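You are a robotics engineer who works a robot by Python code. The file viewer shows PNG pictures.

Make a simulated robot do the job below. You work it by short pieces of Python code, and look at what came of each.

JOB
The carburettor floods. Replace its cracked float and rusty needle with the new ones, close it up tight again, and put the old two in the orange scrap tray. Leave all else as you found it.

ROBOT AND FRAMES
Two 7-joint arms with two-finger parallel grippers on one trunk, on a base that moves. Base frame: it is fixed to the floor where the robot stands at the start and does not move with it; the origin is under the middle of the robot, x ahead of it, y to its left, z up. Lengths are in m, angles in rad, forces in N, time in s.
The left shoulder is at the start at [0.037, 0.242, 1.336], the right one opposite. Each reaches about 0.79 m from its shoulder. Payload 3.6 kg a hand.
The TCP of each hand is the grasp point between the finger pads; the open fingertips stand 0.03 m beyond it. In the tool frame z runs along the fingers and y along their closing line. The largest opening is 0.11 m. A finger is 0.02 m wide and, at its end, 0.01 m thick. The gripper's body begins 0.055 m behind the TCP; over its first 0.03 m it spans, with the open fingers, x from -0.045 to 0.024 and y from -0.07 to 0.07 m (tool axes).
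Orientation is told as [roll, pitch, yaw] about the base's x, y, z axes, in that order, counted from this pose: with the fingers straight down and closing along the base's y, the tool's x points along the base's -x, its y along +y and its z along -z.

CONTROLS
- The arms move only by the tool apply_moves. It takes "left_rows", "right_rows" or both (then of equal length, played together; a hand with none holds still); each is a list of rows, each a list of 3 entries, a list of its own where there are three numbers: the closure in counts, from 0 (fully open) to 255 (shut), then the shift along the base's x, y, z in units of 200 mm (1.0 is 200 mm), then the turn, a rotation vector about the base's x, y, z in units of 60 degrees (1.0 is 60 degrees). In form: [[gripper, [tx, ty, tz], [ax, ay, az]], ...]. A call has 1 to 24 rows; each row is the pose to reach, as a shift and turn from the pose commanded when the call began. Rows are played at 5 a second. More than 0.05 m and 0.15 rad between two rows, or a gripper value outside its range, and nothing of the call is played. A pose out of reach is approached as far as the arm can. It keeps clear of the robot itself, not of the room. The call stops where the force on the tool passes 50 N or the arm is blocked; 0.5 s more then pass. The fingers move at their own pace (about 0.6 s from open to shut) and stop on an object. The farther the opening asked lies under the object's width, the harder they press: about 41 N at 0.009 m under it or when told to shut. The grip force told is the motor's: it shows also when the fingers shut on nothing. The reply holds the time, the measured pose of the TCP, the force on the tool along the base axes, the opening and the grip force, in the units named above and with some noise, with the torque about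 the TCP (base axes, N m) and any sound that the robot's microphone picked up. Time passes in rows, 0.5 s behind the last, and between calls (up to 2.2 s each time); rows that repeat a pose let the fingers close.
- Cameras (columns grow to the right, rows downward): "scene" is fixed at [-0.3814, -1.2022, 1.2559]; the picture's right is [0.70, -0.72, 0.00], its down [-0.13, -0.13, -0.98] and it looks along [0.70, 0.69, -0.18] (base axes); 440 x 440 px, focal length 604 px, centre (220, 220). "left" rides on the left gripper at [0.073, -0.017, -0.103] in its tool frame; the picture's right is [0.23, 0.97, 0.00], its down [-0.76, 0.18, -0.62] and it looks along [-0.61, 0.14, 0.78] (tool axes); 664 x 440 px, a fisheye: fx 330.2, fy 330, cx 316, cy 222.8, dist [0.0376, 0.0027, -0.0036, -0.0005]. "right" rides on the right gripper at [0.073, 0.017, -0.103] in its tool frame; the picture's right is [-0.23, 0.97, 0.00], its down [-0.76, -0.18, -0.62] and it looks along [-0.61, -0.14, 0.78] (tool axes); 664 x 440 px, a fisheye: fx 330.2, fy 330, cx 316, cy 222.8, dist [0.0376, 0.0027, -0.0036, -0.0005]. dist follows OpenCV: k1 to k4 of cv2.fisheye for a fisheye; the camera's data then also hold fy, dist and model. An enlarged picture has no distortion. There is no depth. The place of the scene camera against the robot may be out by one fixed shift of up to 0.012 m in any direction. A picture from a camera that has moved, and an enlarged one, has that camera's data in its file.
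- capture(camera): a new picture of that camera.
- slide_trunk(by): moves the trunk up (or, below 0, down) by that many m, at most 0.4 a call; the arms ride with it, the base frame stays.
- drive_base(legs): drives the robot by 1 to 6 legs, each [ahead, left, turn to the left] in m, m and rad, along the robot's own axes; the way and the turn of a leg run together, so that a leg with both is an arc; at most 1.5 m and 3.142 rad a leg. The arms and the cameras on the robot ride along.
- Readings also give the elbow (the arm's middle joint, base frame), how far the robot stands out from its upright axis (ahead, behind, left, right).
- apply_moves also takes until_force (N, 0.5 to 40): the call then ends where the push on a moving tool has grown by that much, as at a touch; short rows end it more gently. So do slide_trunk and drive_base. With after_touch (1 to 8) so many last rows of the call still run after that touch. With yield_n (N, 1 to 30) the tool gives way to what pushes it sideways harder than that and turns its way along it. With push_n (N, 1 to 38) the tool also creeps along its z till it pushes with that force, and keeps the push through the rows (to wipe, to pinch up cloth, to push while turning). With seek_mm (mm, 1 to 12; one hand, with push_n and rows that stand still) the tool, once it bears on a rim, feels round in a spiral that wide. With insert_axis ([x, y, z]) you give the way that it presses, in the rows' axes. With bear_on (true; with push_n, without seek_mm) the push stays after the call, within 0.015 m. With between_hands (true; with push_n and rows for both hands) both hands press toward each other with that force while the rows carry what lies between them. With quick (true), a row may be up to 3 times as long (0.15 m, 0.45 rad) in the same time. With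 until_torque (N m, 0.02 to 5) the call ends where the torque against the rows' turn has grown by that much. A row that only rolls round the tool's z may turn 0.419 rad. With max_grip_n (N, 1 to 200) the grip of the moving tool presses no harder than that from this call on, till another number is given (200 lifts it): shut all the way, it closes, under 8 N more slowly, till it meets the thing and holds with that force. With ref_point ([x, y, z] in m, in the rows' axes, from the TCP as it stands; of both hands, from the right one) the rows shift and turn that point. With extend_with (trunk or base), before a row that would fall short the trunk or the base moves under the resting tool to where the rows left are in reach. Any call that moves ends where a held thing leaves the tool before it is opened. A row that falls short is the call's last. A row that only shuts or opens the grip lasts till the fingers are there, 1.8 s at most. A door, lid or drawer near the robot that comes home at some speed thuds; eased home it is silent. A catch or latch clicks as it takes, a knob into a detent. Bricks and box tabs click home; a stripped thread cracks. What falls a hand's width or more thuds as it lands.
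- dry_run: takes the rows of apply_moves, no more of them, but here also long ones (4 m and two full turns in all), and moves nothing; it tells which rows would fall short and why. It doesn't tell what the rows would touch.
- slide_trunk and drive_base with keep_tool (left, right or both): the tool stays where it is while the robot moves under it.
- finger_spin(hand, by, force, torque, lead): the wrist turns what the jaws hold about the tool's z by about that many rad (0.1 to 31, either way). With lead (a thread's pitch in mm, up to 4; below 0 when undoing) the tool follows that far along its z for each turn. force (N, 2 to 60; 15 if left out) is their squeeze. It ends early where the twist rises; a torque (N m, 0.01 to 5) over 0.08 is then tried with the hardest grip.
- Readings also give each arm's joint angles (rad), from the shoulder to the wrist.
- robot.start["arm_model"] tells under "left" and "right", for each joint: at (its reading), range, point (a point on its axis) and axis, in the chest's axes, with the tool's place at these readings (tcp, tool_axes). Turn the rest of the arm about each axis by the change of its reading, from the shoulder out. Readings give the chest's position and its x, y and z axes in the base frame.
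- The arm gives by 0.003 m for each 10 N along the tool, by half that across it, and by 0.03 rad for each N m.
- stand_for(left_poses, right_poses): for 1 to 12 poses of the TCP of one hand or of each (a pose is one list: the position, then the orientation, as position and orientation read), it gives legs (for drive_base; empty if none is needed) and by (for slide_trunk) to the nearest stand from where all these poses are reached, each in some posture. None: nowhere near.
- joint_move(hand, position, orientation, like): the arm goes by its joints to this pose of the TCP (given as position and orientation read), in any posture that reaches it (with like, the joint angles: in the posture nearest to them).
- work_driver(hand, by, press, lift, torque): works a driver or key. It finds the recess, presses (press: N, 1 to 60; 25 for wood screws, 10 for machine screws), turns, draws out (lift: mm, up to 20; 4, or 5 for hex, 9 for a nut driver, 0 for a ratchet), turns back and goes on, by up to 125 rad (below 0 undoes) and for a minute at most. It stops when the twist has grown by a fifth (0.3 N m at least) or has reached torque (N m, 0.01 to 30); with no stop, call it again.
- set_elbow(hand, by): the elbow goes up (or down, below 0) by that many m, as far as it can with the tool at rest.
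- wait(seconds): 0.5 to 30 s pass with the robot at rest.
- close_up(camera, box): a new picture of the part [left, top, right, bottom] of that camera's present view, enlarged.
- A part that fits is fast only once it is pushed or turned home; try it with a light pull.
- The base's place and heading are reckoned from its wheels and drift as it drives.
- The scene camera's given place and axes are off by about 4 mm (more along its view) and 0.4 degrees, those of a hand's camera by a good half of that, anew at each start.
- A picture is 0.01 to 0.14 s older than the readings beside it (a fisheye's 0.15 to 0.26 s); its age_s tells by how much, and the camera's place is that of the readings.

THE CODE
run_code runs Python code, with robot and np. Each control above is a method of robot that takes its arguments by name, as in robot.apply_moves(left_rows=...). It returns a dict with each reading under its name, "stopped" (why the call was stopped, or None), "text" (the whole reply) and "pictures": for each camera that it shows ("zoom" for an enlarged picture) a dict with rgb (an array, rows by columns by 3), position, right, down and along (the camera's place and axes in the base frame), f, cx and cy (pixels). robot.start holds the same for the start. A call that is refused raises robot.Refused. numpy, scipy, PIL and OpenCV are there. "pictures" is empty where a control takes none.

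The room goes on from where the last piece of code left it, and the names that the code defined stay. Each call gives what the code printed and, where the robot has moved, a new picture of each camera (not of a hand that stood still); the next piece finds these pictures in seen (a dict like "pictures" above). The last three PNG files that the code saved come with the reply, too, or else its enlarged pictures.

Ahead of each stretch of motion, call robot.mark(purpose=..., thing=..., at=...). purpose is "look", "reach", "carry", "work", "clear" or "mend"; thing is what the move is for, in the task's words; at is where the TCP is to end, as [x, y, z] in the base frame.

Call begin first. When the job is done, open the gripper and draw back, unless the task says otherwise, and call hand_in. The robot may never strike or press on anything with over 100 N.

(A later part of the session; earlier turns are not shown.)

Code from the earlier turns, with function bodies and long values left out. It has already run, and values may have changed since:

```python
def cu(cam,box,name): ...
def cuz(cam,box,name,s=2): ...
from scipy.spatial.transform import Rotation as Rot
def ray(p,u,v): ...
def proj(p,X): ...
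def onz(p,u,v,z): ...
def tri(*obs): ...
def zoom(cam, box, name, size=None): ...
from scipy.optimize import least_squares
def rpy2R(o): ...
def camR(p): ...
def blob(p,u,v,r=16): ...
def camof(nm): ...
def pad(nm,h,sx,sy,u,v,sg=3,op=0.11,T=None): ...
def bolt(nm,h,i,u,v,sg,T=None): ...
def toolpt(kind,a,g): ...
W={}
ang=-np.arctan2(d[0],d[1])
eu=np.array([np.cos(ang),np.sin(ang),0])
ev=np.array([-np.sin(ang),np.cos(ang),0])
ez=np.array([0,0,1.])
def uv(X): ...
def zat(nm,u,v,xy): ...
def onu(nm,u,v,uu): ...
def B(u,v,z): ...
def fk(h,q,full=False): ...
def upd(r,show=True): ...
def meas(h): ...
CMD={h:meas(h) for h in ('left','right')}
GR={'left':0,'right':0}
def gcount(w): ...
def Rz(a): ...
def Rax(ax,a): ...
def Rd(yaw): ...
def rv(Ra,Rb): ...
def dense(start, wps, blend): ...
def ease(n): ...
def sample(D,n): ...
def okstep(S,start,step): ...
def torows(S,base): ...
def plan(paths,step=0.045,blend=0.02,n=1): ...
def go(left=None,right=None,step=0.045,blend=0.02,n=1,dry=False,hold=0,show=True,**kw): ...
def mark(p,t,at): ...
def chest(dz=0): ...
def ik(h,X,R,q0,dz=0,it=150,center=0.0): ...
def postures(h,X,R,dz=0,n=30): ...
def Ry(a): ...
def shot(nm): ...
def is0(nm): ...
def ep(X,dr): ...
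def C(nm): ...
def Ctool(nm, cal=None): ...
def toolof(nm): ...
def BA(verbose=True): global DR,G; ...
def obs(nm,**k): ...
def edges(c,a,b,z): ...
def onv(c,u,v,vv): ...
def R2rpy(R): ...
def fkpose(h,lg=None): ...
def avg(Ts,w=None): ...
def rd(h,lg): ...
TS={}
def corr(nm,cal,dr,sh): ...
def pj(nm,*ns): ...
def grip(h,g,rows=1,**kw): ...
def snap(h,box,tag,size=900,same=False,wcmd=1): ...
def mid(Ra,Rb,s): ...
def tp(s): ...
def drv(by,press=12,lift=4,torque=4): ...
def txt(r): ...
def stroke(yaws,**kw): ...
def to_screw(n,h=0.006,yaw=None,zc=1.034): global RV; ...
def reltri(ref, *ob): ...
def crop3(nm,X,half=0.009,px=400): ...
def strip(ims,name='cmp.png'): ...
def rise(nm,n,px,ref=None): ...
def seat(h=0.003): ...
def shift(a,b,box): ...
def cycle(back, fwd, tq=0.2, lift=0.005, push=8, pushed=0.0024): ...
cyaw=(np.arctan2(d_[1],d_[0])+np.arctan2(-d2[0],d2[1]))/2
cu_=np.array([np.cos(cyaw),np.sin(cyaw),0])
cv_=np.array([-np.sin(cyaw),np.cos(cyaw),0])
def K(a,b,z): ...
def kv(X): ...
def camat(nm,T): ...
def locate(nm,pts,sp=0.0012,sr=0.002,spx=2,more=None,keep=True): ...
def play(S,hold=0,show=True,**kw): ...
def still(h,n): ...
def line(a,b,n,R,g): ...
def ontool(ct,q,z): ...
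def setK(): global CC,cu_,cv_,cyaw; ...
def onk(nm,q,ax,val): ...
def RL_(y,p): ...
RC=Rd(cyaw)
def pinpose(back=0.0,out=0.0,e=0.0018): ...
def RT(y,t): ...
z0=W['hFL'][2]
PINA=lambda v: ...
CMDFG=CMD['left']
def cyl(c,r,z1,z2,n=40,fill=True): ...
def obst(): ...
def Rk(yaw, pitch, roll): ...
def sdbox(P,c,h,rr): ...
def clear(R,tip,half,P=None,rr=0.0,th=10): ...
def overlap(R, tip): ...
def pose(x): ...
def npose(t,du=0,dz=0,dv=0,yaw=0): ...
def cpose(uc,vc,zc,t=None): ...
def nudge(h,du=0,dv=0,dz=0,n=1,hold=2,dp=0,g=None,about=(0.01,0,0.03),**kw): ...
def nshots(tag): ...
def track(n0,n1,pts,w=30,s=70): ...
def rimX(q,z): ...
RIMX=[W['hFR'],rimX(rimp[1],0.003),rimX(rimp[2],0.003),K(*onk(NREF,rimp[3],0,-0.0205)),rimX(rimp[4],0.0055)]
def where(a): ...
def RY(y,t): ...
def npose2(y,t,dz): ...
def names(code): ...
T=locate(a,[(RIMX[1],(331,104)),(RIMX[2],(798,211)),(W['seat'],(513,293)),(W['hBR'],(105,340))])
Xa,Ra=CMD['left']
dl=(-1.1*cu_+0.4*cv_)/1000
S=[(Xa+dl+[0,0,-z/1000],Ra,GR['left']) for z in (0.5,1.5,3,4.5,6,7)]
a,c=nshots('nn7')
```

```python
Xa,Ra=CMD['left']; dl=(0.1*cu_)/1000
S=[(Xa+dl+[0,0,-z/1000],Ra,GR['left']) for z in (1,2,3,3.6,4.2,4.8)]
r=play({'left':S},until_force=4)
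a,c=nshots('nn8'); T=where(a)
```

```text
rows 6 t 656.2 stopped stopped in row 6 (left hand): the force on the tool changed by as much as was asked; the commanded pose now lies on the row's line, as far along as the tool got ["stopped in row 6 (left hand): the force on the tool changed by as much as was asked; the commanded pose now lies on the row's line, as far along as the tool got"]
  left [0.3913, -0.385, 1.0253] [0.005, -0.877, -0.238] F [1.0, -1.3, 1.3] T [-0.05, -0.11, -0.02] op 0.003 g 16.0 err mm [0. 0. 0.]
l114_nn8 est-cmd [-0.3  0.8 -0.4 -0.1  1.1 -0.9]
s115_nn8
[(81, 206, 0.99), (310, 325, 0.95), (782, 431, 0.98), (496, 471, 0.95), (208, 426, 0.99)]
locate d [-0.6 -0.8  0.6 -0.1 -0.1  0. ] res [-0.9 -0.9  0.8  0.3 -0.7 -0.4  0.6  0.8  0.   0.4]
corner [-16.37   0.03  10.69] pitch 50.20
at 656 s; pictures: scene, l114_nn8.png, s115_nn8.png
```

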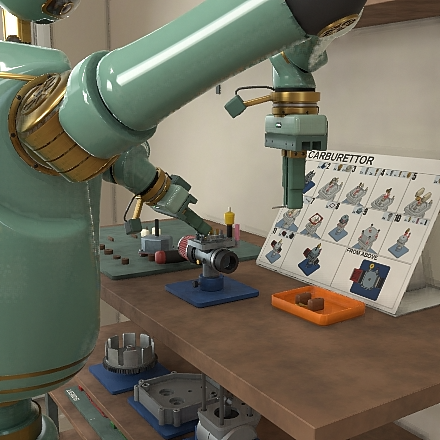

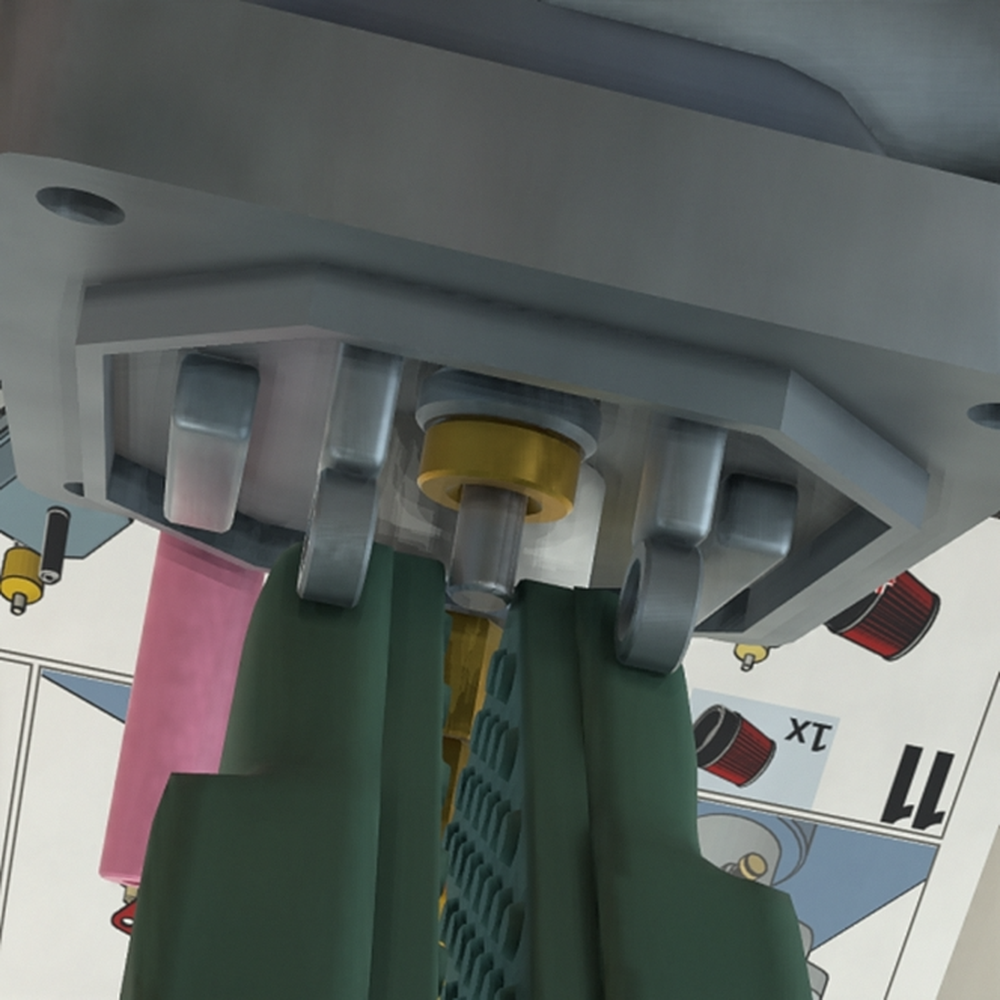

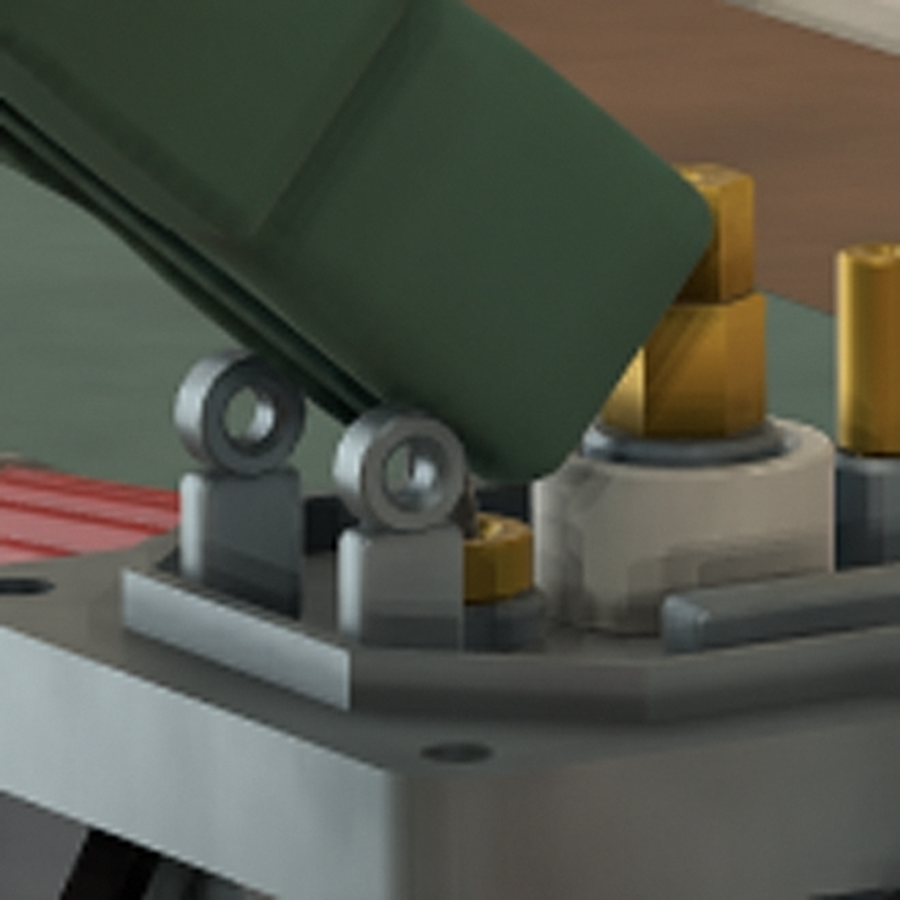

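```python
mark('clear','new needle',CMD['left'][0]+[0,0,0.04])
r=nudge('left',0,0,0,n=1,hold=2,g=gcount(0.0072))
a,c=nshots('nn9'); T=where(a)
```

```text
rows 3 t 661.8 stopped None []
  left [0.3912, -0.3848, 1.0252] [0.005, -0.879, -0.238] F [0.9, -1.5, 0.9] T [-0.06, 0.0, 0.0] op 0.0079 g 0.0 err mm [-0.1  0.2 -0.1]
  mean [0.91, -1.59, 1.76]
l116_nn9 est-cmd [-0.3  0.8 -0.4 -0.8 -0.3 -1.1]
s117_nn9
[(78, 208, 0.99), (308, 327, 0.92), (780, 433, 0.98), (493, 473, 0.86), (205, 427, 0.99)]
locate d [-0.6 -0.6  0.4 -0.1 -0.2  0.2] res [-0.8 -1.2  0.1  0.2 -0.9 -0.3  1.2  0.6  0.5  0.9]
corner [-16.29   0.16  10.54] pitch 50.29
at 662 s; pictures: scene, left, l116_nn9.png, s117_nn9.png
```

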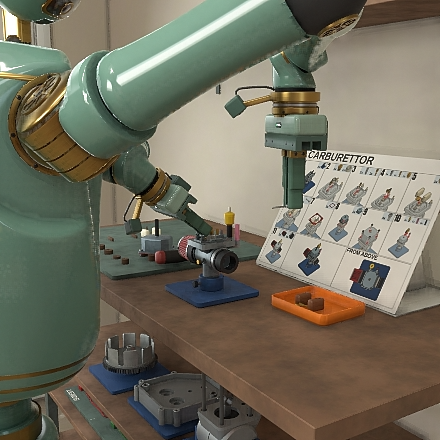

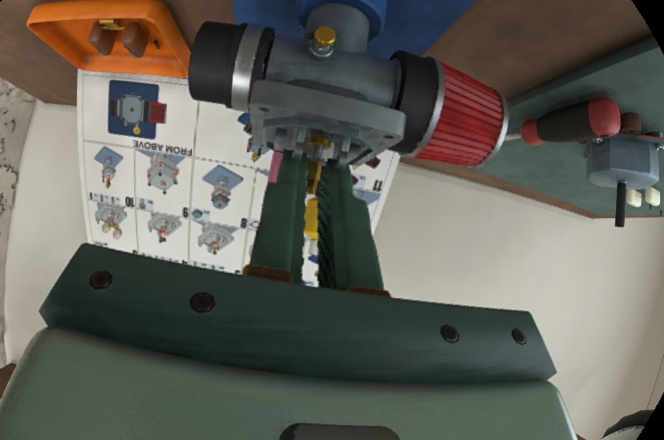

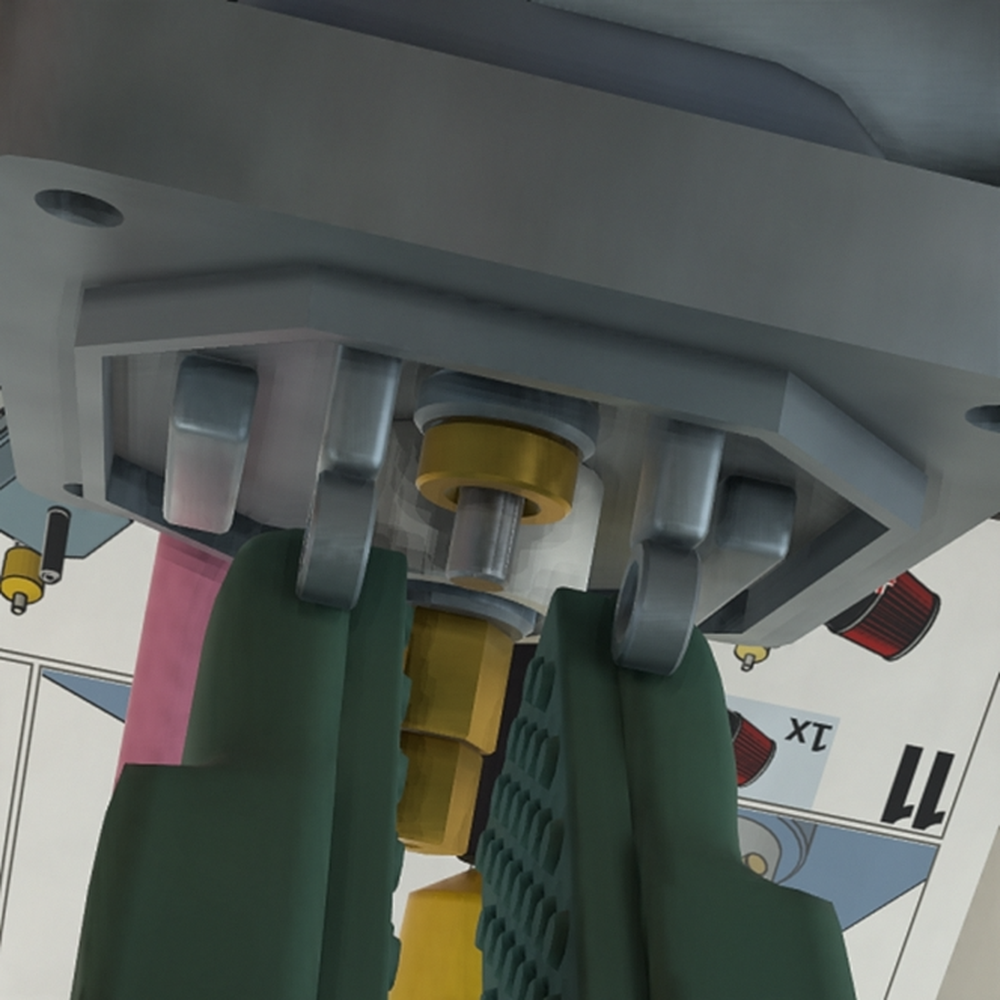

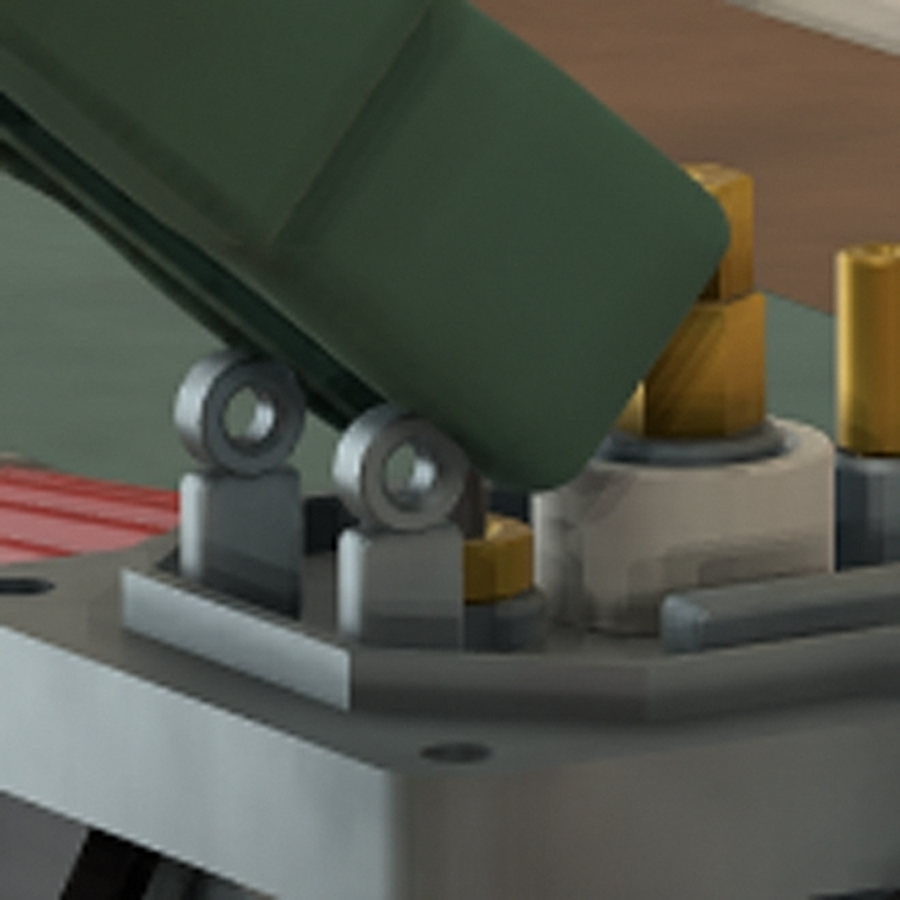

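```python
Xa,Ra=CMD['left']
RFN=Rd(ang-np.pi/2); XFN=B(0.595,0.228,0.965)
path=[(Xa+[0,0,0.025]-0.003*cu_,Ra,gcount(0.0075)),(Xa+[0,0,0.06]+0.02*ev+0.01*eu,RY(-3,45),gcount(0.0075)),(B(0.555,-0.08,1.08),RY(-28,28),gcount(0.03)),(XFN+[0,0,0.06]-0.03*ev,RY(-85,3),gcount(0.062)),(XFN,RFN,gcount(0.062))]
r=go(left=path+[(XFN-[0,0,0.04],RFN)],dry=True,blend=0.015)
if 'every row is in reach' in r['text']:
    mark('reach','new float',B(0.595,0.228,0.9265))
    r=go(left=path,blend=0.02,hold=1); print(r['left_joint angles'])
    a=snap('left',[220,20,420,220],'nf1',1000)
    p=proj(seen['scene'],B(0.595,0.228,0.905)); print(p)
    c=snap('scene',[p[0]-25,p[1]-35,p[0]+25,p[1]+15],'nf1',900)
    c2=snap('scene',[193,224,215,246],'nseated',900)
```

```text
19 rows: every row is in reach
rows 19 t 665.9 stopped None
["left joints allow a turn about the tool's z of: [1.92, -4.189]"]
  left [0.6338, 0.0603, 0.9646] [-0.007, 0.004, -1.843] F [-0.2, 0.4, -0.1] T [0.01, -0.01, -0.01] op 0.0624 g 0.1 err mm [-0.4 -1.6 -0.4]
[1.222, 0.981, -0.929, 0.941, 1.869, -1.983, -1.08]
l118_nf1 est-cmd [-0.6  0.2 -0.3  5.8  4.6 -3.1]
[148.6196 237.4845]
s119_nf1
s120_nseated
at 666 s; pictures: scene, left, l118_nf1.png, s119_nf1.png, s120_nseated.png
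```

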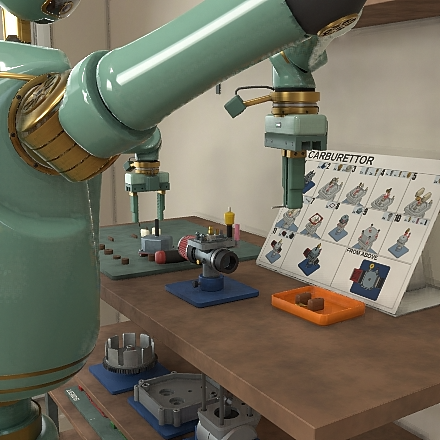

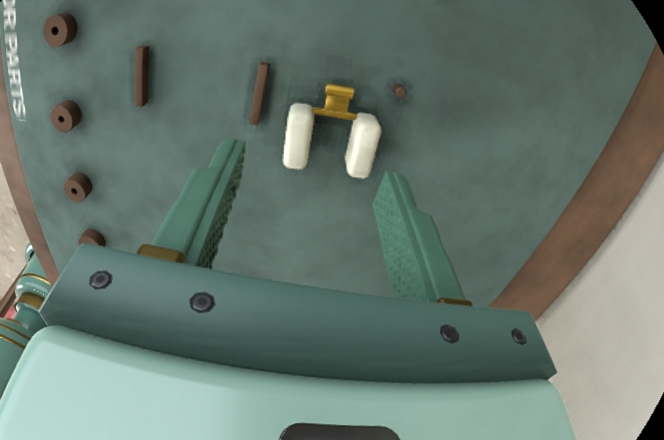

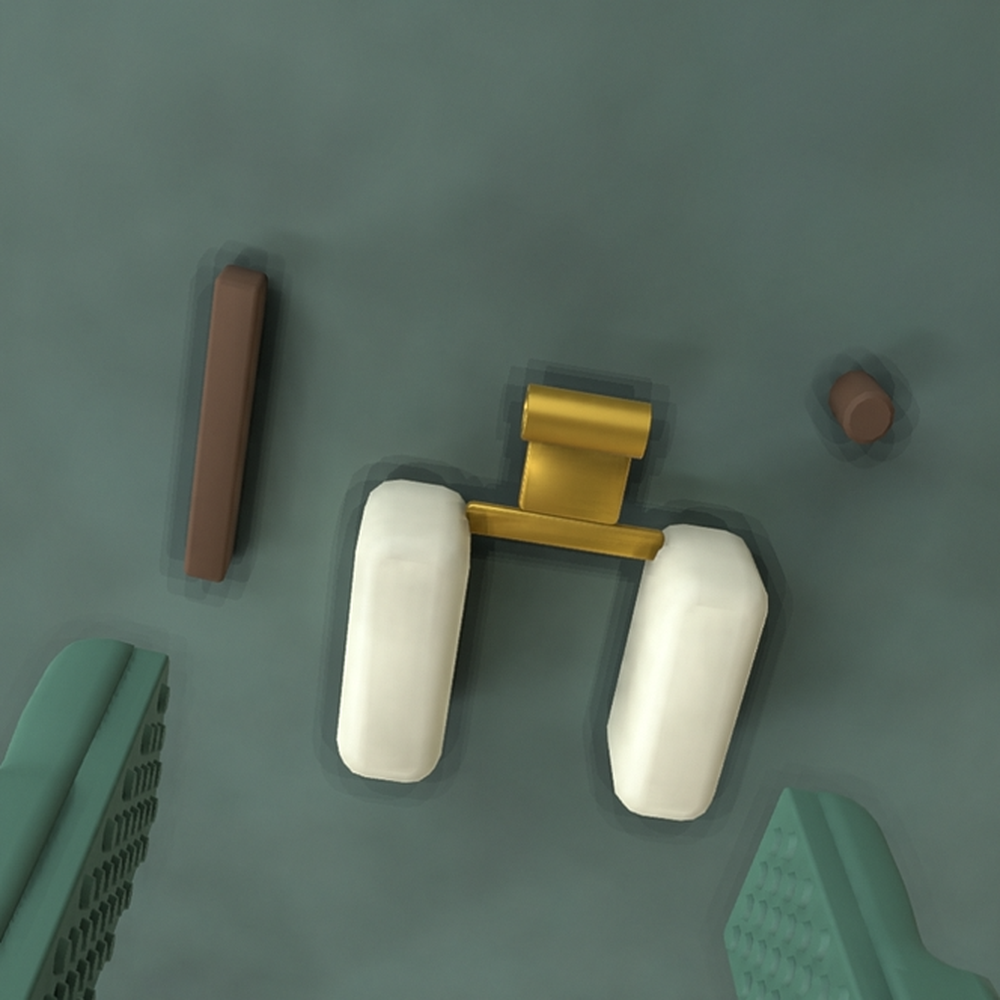

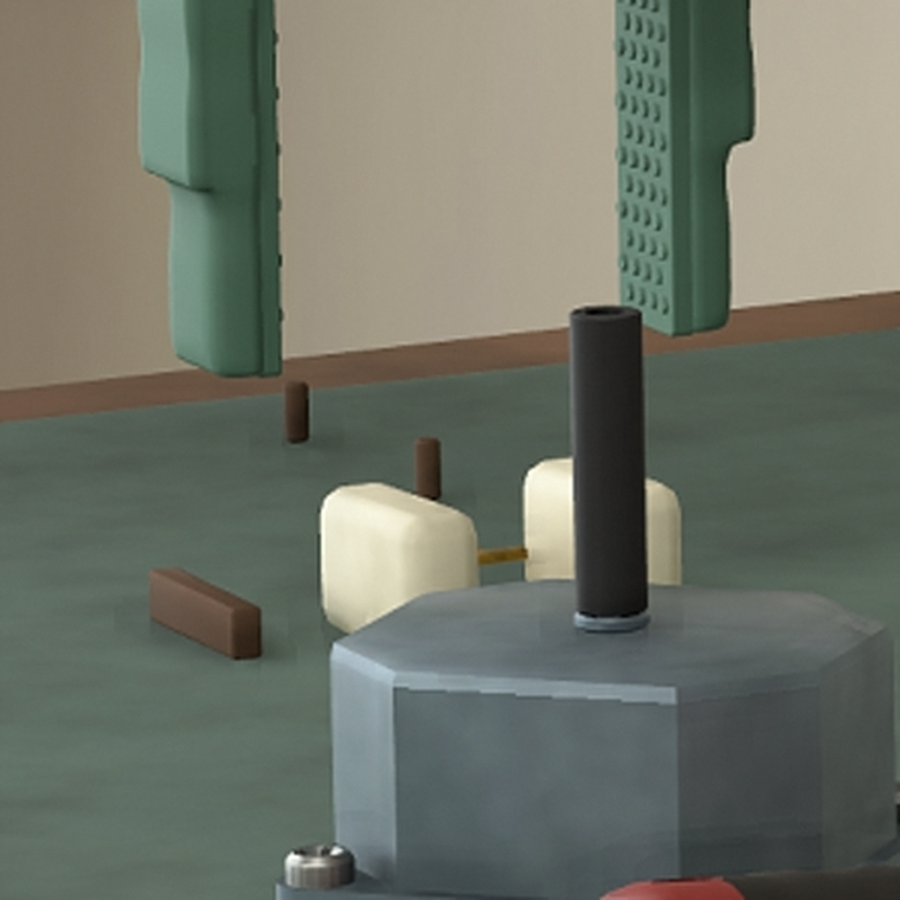

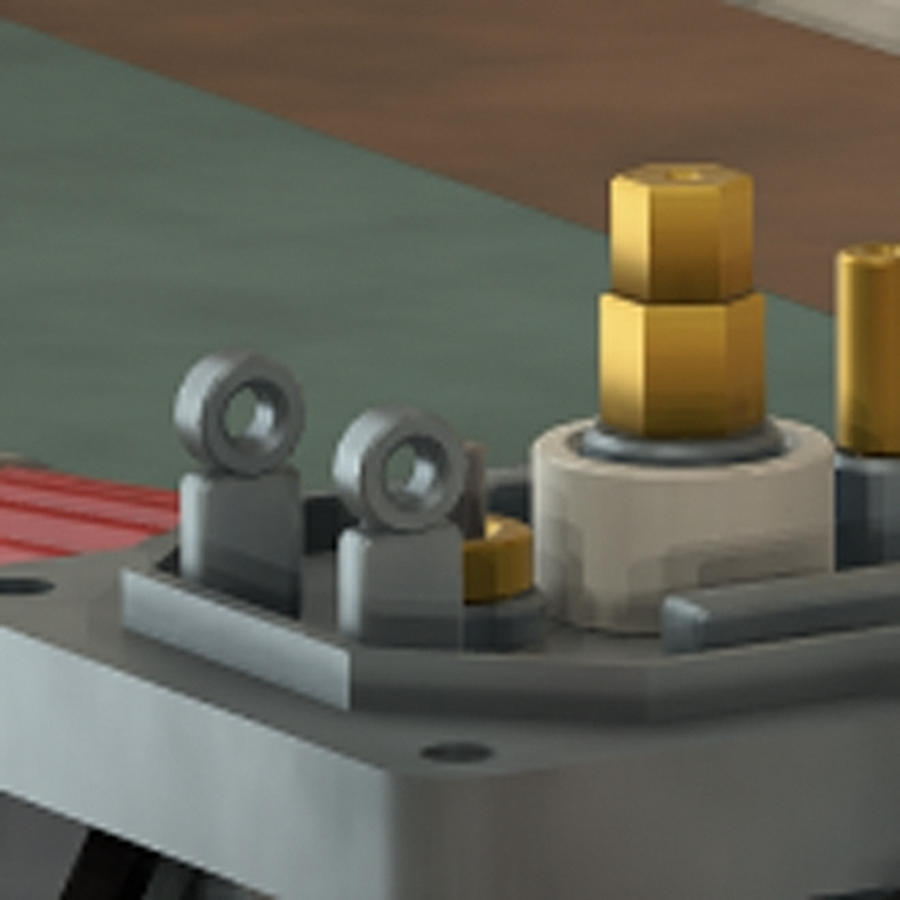

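```python
ref=[((456,335),0.0293),((611,370),0.0293),((376,458),0.0275),((621,506),0.0275),((262,778),0.0165),((612,840),0.0165)]
cur=[(526,412),(648,431),(468,517),(658,546),(388,783),(667,820)]
PF=np.array([ontool(Ctool('l65_fgrip'),q,z) for q,z in ref]); print(np.round(PF*1000,1))
def fres(x):
    R=Rd(x[3]); X=x[:3]
    return np.concatenate([(proj(C(a),X+R@P)-q) for P,q in zip(PF,cur)]+[[(x[2]-0.9265)/0.0005]])
s=least_squares(fres,np.r_[B(0.595,0.228,0.9265),ang-np.pi/2],x_scale=[.001,.001,.001,.01])
print(np.round(uv(s.x[:3]),4),np.degrees(s.x[3]-ang),np.round(s.fun,1))
XFG2=s.x[:3]; RFG2=Rd(s.x[3])
for q in [(243,280),(203,575)]: print('bar',np.round(uv(onz(C(a),*q,0.898)),4))
print('bar top',np.round(uv(tri((C(a),243,283),(C(c),165,571))[0]),4),np.round(uv(tri((C(a),204,573),(C(c),245,607))[0]),4))
print('est-cmd',np.round((TS[shot(a)][0]-CMD['left'][0])*1000,1))
```

```text
[[ 26.4  -6.8  29.3]
 [ 26.5   7.3  29.3]
 [ 14.3 -11.6  27.5]
 [ 14.8  11.6  27.5]
 [-16.1 -16.6  16.5]
 [-15.8  18.9  16.5]]
[0.6025 0.232  0.9262] -86.30248644520714 [-0.7  0.1 -0.8  1.7 -1.1 -0.3  2.6 -1.5 -0.  -0.9  0.1  1.  -0.6]
bar [0.5611 0.2644 0.898 ]
bar [0.5604 0.231  0.898 ]
bar top [0.561  0.2639 0.8971] [0.5605 0.2311 0.8976]
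est-cmd [-0.6  0.2 -0.2]
at 666 s; pictures: none, as the robot has not moved
```

```python
Xt=XFG2+np.array([0.0006,-0.0002,0.0004])
mark('reach','new float',Xt)
r=go(left=[(Xt+[0,0,0.022],RFG2,gcount(0.0555)),(Xt,RFG2,gcount(0.0555))],step=0.012,blend=0.005,hold=1)
a=snap('left',[220,60,420,260],'nf2',1000)
T=TS[shot(a)]
print([np.round(proj(Ctool(a),P),1) for P in PF])
```

```text
rows 7 t 667.3 stopped None
["left joints allow a turn about the tool's z of: [1.745, -4.189]"]
  left [0.6434, 0.0619, 0.926] [-0.004, -0.004, -1.778] F [-0.2, -0.5, 0.2] T [-0.03, -0.05, -0.04] op 0.056 g 0.1 err mm [ 0.4 -1.6 -0.6]
l121_nf2 est-cmd [-0.2 -0.1 -0.7 -2.9  3.9 -2.9]
[array([456., 335.]), array([611., 370.]), array([376., 458.]), array([621., 506.]), array([262., 778.]), array([612., 840.])]
at 667 s; pictures: scene, left, l121_nf2.png
```

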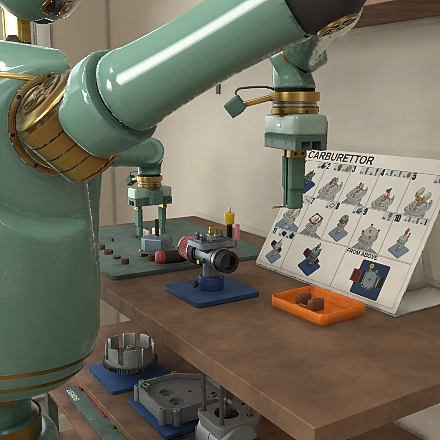

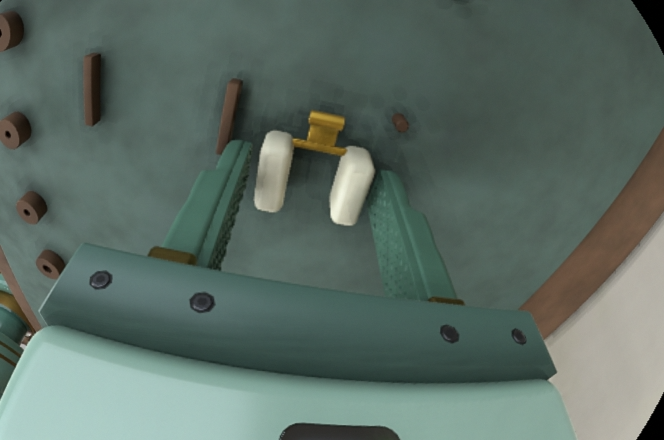

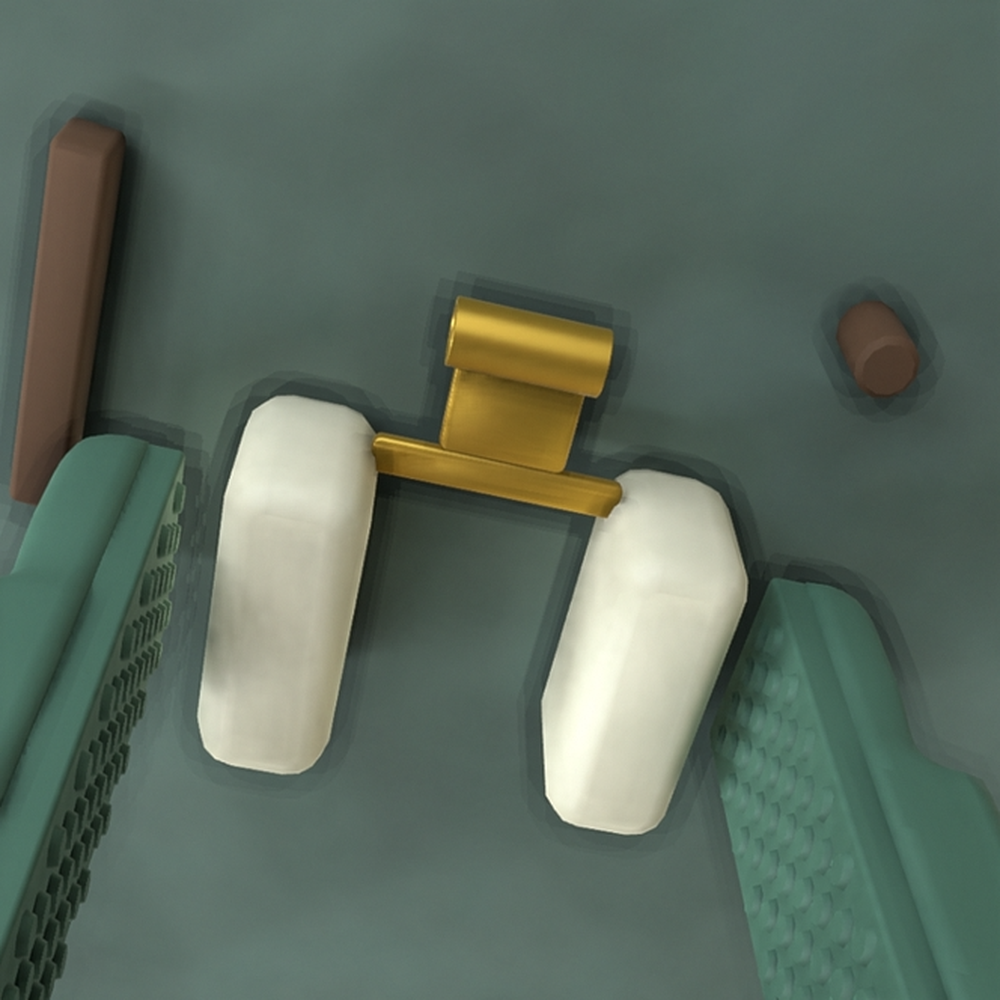

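```python
r=grip('left',255,rows=1,max_grip_n=8)
a0=snap('left',[220,60,420,260],'nf3',1000)
if 0.044<r['left_opening']<0.05:
    Xa,Ra=CMD['left']; XH=CMDFG[0]+[0,0,0.020]
    path=[(Xa+[0,0,0.05],Ra),(B(0.58,0.12,1.06),Rd(ang-1.15)),(K(0.0,0.07,1.09),Rd(cyaw-0.12)),(XH+[0,0,0.03],RC),(XH,RC)]
    r=go(left=path,dry=True)
    if 'every row is in reach' in r['text']:
        mark('carry','new float',CMDFG[0])
        r=go(left=path,blend=0.018,hold=2); print(r['left_joint angles'])
        a=snap('left',[220,60,420,260],'nf4',1000)
        c=snap('scene',[186,205,236,255],'nf4',1000)
```

```text
t 668.3 stopped None
  left [0.6436, 0.062, 0.9261] [-0.003, -0.002, -1.78] F [-0.2, -0.5, 0.0] T [-0.02, -0.02, 0.03] op 0.0474 g 11.3
l122_nf3 est-cmd [ 0.4  0.  -0.4  0.1  1.4 -4. ]
17 rows: every row is in reach
rows 19 t 672.4 stopped None
["left joints allow a turn about the tool's z of: [5.585, -1.745]"]
  left [0.4216, -0.3923, 1.0492] [-0.006, 0.0, -0.234] F [1.4, -0.2, -0.3] T [0.02, 0.01, -0.01] op 0.0474 g 10.6 err mm [-2.7  1.4 -0.8]
[1.756, 0.429, -1.592, 1.864, 2.239, -1.89, 2.046]
l123_nf4 est-cmd [-2.3  1.6 -0.3 -4.5  1.1  2.8]
s124_nf4
at 672 s; pictures: scene, left, l122_nf3.png, l123_nf4.png, s124_nf4.png
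```

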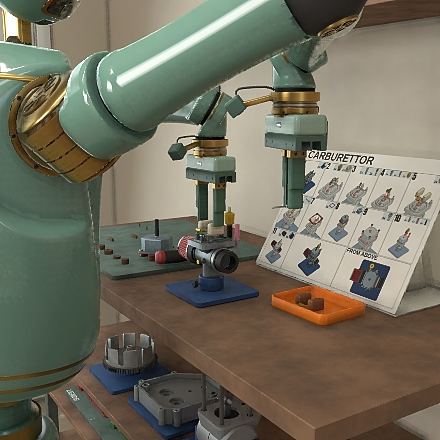

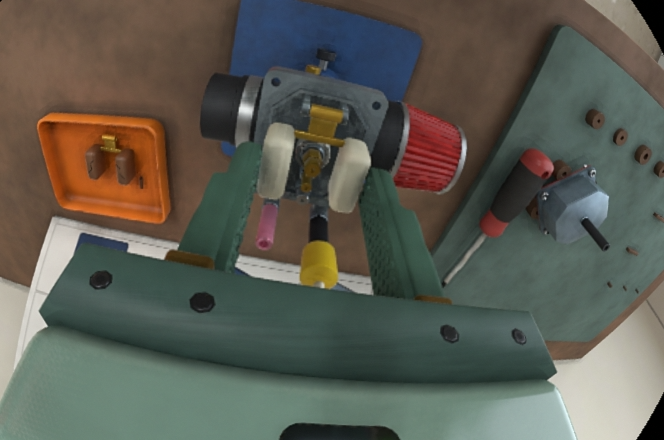

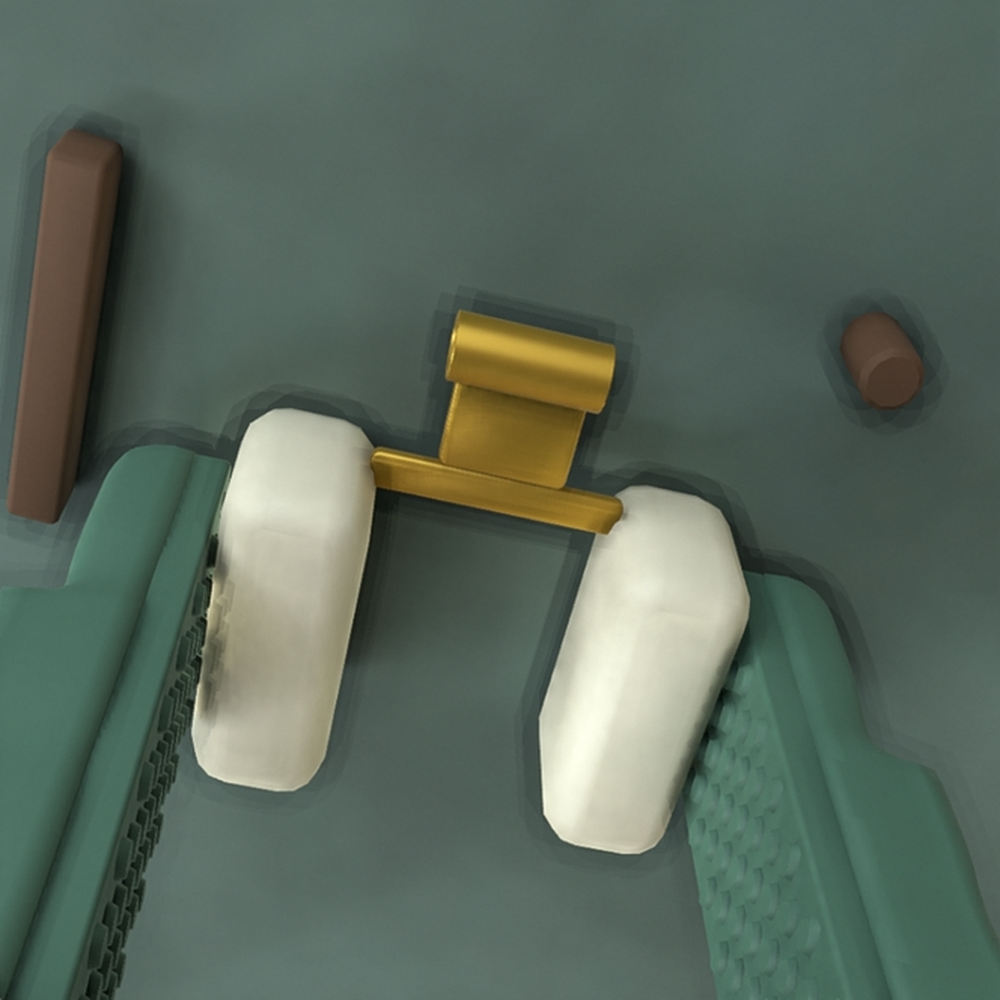

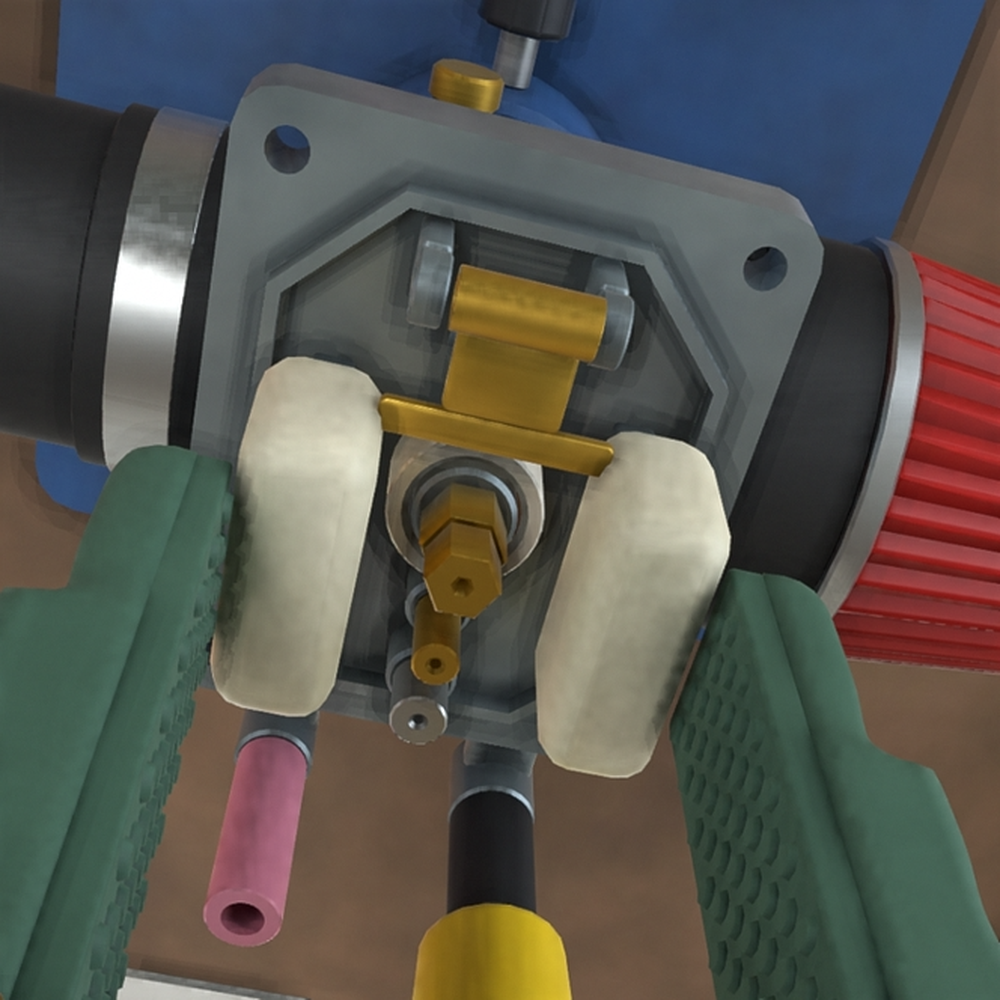

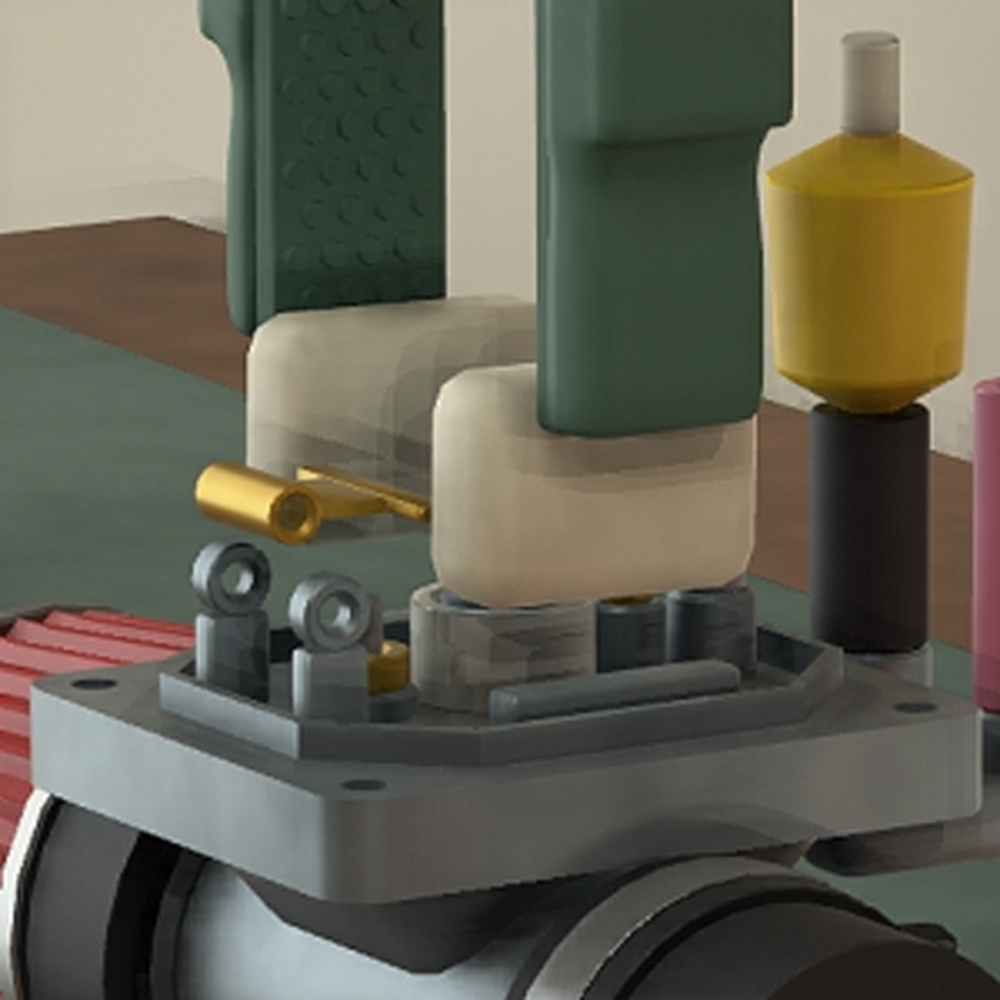

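```python
def carbloc(a,pts):
    return locate(a,[(W[k],q) for k,q in pts.items()])
T=carbloc(a,dict(hFR=(287,149),hFL=(765,268),jet=(461,586),j2=(435,664),j3=(418,721)))
print('tcp',np.round((kv(T[0])-[0,0,z0])*1000,2))
Tref=carbloc('l65_fgrip',dict(hFR=(265,173),hFL=(805,305),jet=(464,667),j2=(434,747),j3=(415,806)))
print('ref tcp',np.round((kv(Tref[0])-[0,0,z0])*1000,2), 'ref tube',[np.round((kv(Tref[0]+Tref[1]@P)-[0,0,z0])*1000,2) for P in PF[:2]])
def floatfit(a,cur,sc=[]):
    Tt=tp(shot(a))
    def fr(x):
        R=Rot.from_rotvec(x[3:]).as_matrix()@Tt[1]; X=Tt[0]+x[:3]
        r=[(proj(C(a),X+R@P)-q)/2 for P,q in zip(PF,cur) if q is not None]+[(proj(C(n),X+R@P)-q)/2 for n,P,q in sc]
        return np.concatenate(r+[x[3:]/0.05])
    s=least_squares(fr,np.zeros(6),x_scale=[.001]*3+[.01]*3); R=Rot.from_rotvec(s.x[3:]).as_matrix()@Tt[1]; X=Tt[0]+s.x[:3]
    print('res',np.round(s.fun[:-3]*2,1)); print('slip (tool)',np.round(Tt[1].T@s.x[:3]*1000,1),'rot about u,v,z deg',np.round(np.degrees(np.array([rv(RC,R)@e for e in (cu_,cv_,ez)])),2))
    print('tube ends',[np.round((kv(X+R@P)-[0,0,z0])*1000,2) for P in PF[:2]],'rear tops',[np.round((kv(X+R@P)-[0,0,z0])*1000,1) for P in PF[4:]])
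    return X,R
Pn=np.array([0.0264,-0.0072,0.0293])
FX=floatfit(a,[(455,298),(602,330),(382,412),(610,461),(272,714),(596,775)],[(c,Pn,(295-1,515))])
c=snap('scene',[192,220,226,254],'nf4b',1000)
```

```text
locate d [-1.8  0.3  0.9  0.   0.3 -0.1] res [-0.3 -1.1  0.3 -0.1  0.5  0.1 -0.3  1.  -0.2 -0.1]
tcp [-1.92  0.11 62.66]
locate d [-0.2  0.2  0.2 -0.2 -0.   0.2] res [-0.2 -0.4 -0.6 -0.1  0.5 -0.2  0.1  0.9  0.3 -0.2]
ref tcp [ 1.19  0.15 42.37] ref tube [array([-25.26,  -6.75,  13.09]), array([-25.36,   7.43,  13.09])]
res [ 1.3 -0.4 -1.   2.  -1.6  0.7 -0.6 -0.7 -0.9 -0.7  2.1  0.  -1.2  0.4]
slip (tool) [-1.4 -0.1 11.9] rot about u,v,z deg [-0.51  1.55 -0.4 ]
tube ends [array([-27.79,  -7.02,  22.28]), array([-27.77,   7.17,  22.16])] rear tops [array([ 15. , -16.9,  34. ]), array([14.9, 18.6, 33.7])]
s125_nf4b
at 672 s; pictures: s125_nf4b.png
```

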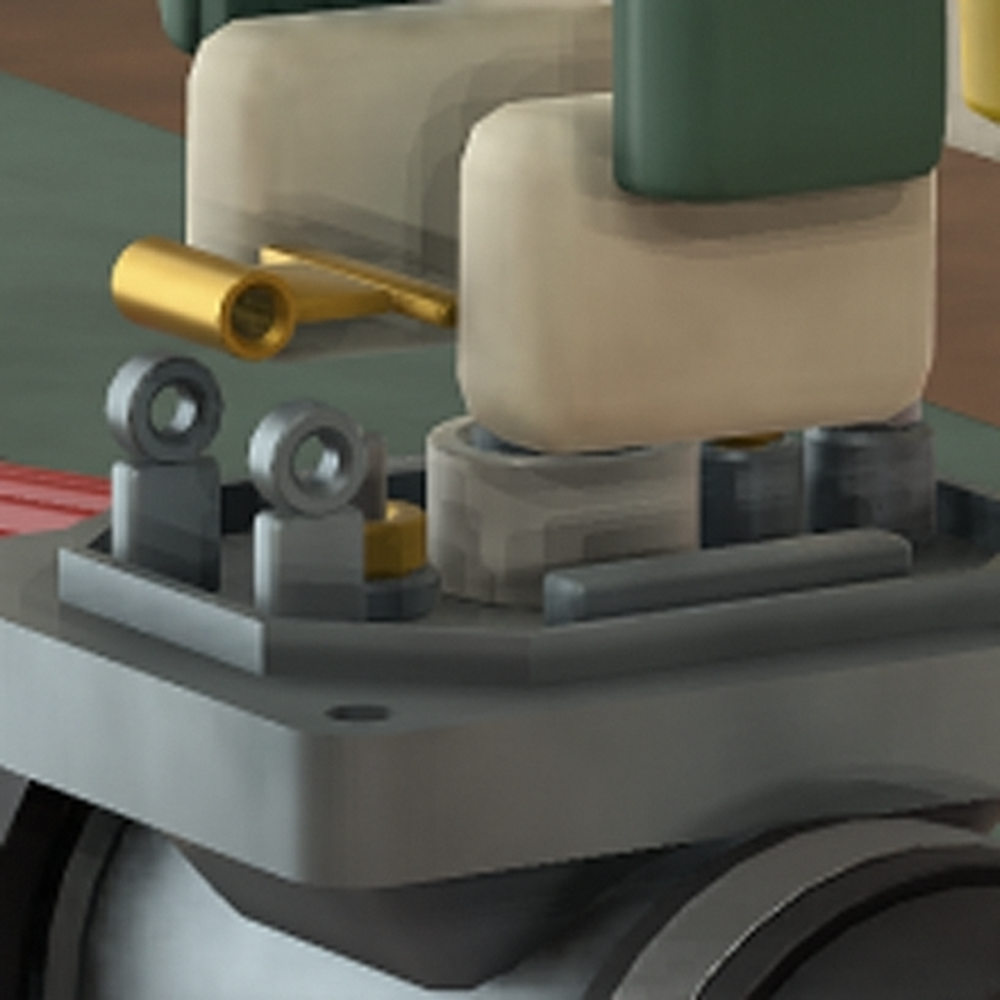

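```python
r=nudge('left',2.2,-0.1,-3.5,n=2,hold=2,dp=2.0,about=(0.025,0,0.0405))
a=snap('left',[220,60,420,260],'nf5',1000); c=snap('scene',[192,220,226,254],'nf5',1000)
tr=track('l123_nf4',a,[(287,149),(765,268),(461,586),(435,664),(418,721)],w=22); print(tr)
T=carbloc(a,dict(zip(['hFR','hFL','jet','j2','j3'],[t[:2] for t in tr])))
tf=track('l123_nf4',a,[(455,298),(602,330),(382,412),(610,461),(272,714),(596,775)],w=16,s=25); print(tf)
ts=track('s125_nf4b',c,[(257,317)],w=25,s=100); print(ts)
FX=floatfit(a,[t[:2] if t[2]>0.8 else None for t in tf],[(c,Pn,(ts[0][0]-2,ts[0][1]))])
```

```text
rows 4 t 673.3 stopped None []
  left [0.4244, -0.3934, 1.0475] [-0.003, -0.03, -0.233] F [0.2, 0.2, 0.5] T [0.01, 0.02, 0.0] op 0.0474 g 10.6 err mm [-0.6  0.6  0.2]
  mean [0.43, 0.36, 0.77]
l126_nf5 est-cmd [-0.6  0.5  0.1 -1.7  5.6  2.9]
s127_nf5
[(300, 107, 0.86), (796, 233, 0.95), (479, 567, 0.94), (450, 645, 0.79), (433, 702, 0.9)]
locate d [-0.8 -0.2  0.1 -0.2  0.1  0.2] res [-1.1 -0.2  0.3  0.6  0.5 -0.9  0.7  0.5 -0.3 -0.1]
[(455, 298, 0.75), (602, 331, 0.9), (382, 412, 1.0), (610, 461, 0.99), (278, 715, 0.96), (596, 775, 1.0)]
[(315, 358, 0.97)]
res [ 2.7  0.3  0.7  0.5  1.6 -1.6 -5.8  0.1  3.2 -1.6  2.3 -0.2]
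slip (tool) [-1.2  0.8 11.4] rot about u,v,z deg [-2.42 -0.02 -1.17]
tube ends [array([-23.57,  -7.61,  19.18]), array([-23.36,   6.56,  18.58])] rear tops [array([ 18.8, -17.6,  32.4]), array([19.1, 17.9, 30.9])]
at 673 s; pictures: scene, l126_nf5.png, s127_nf5.png
```

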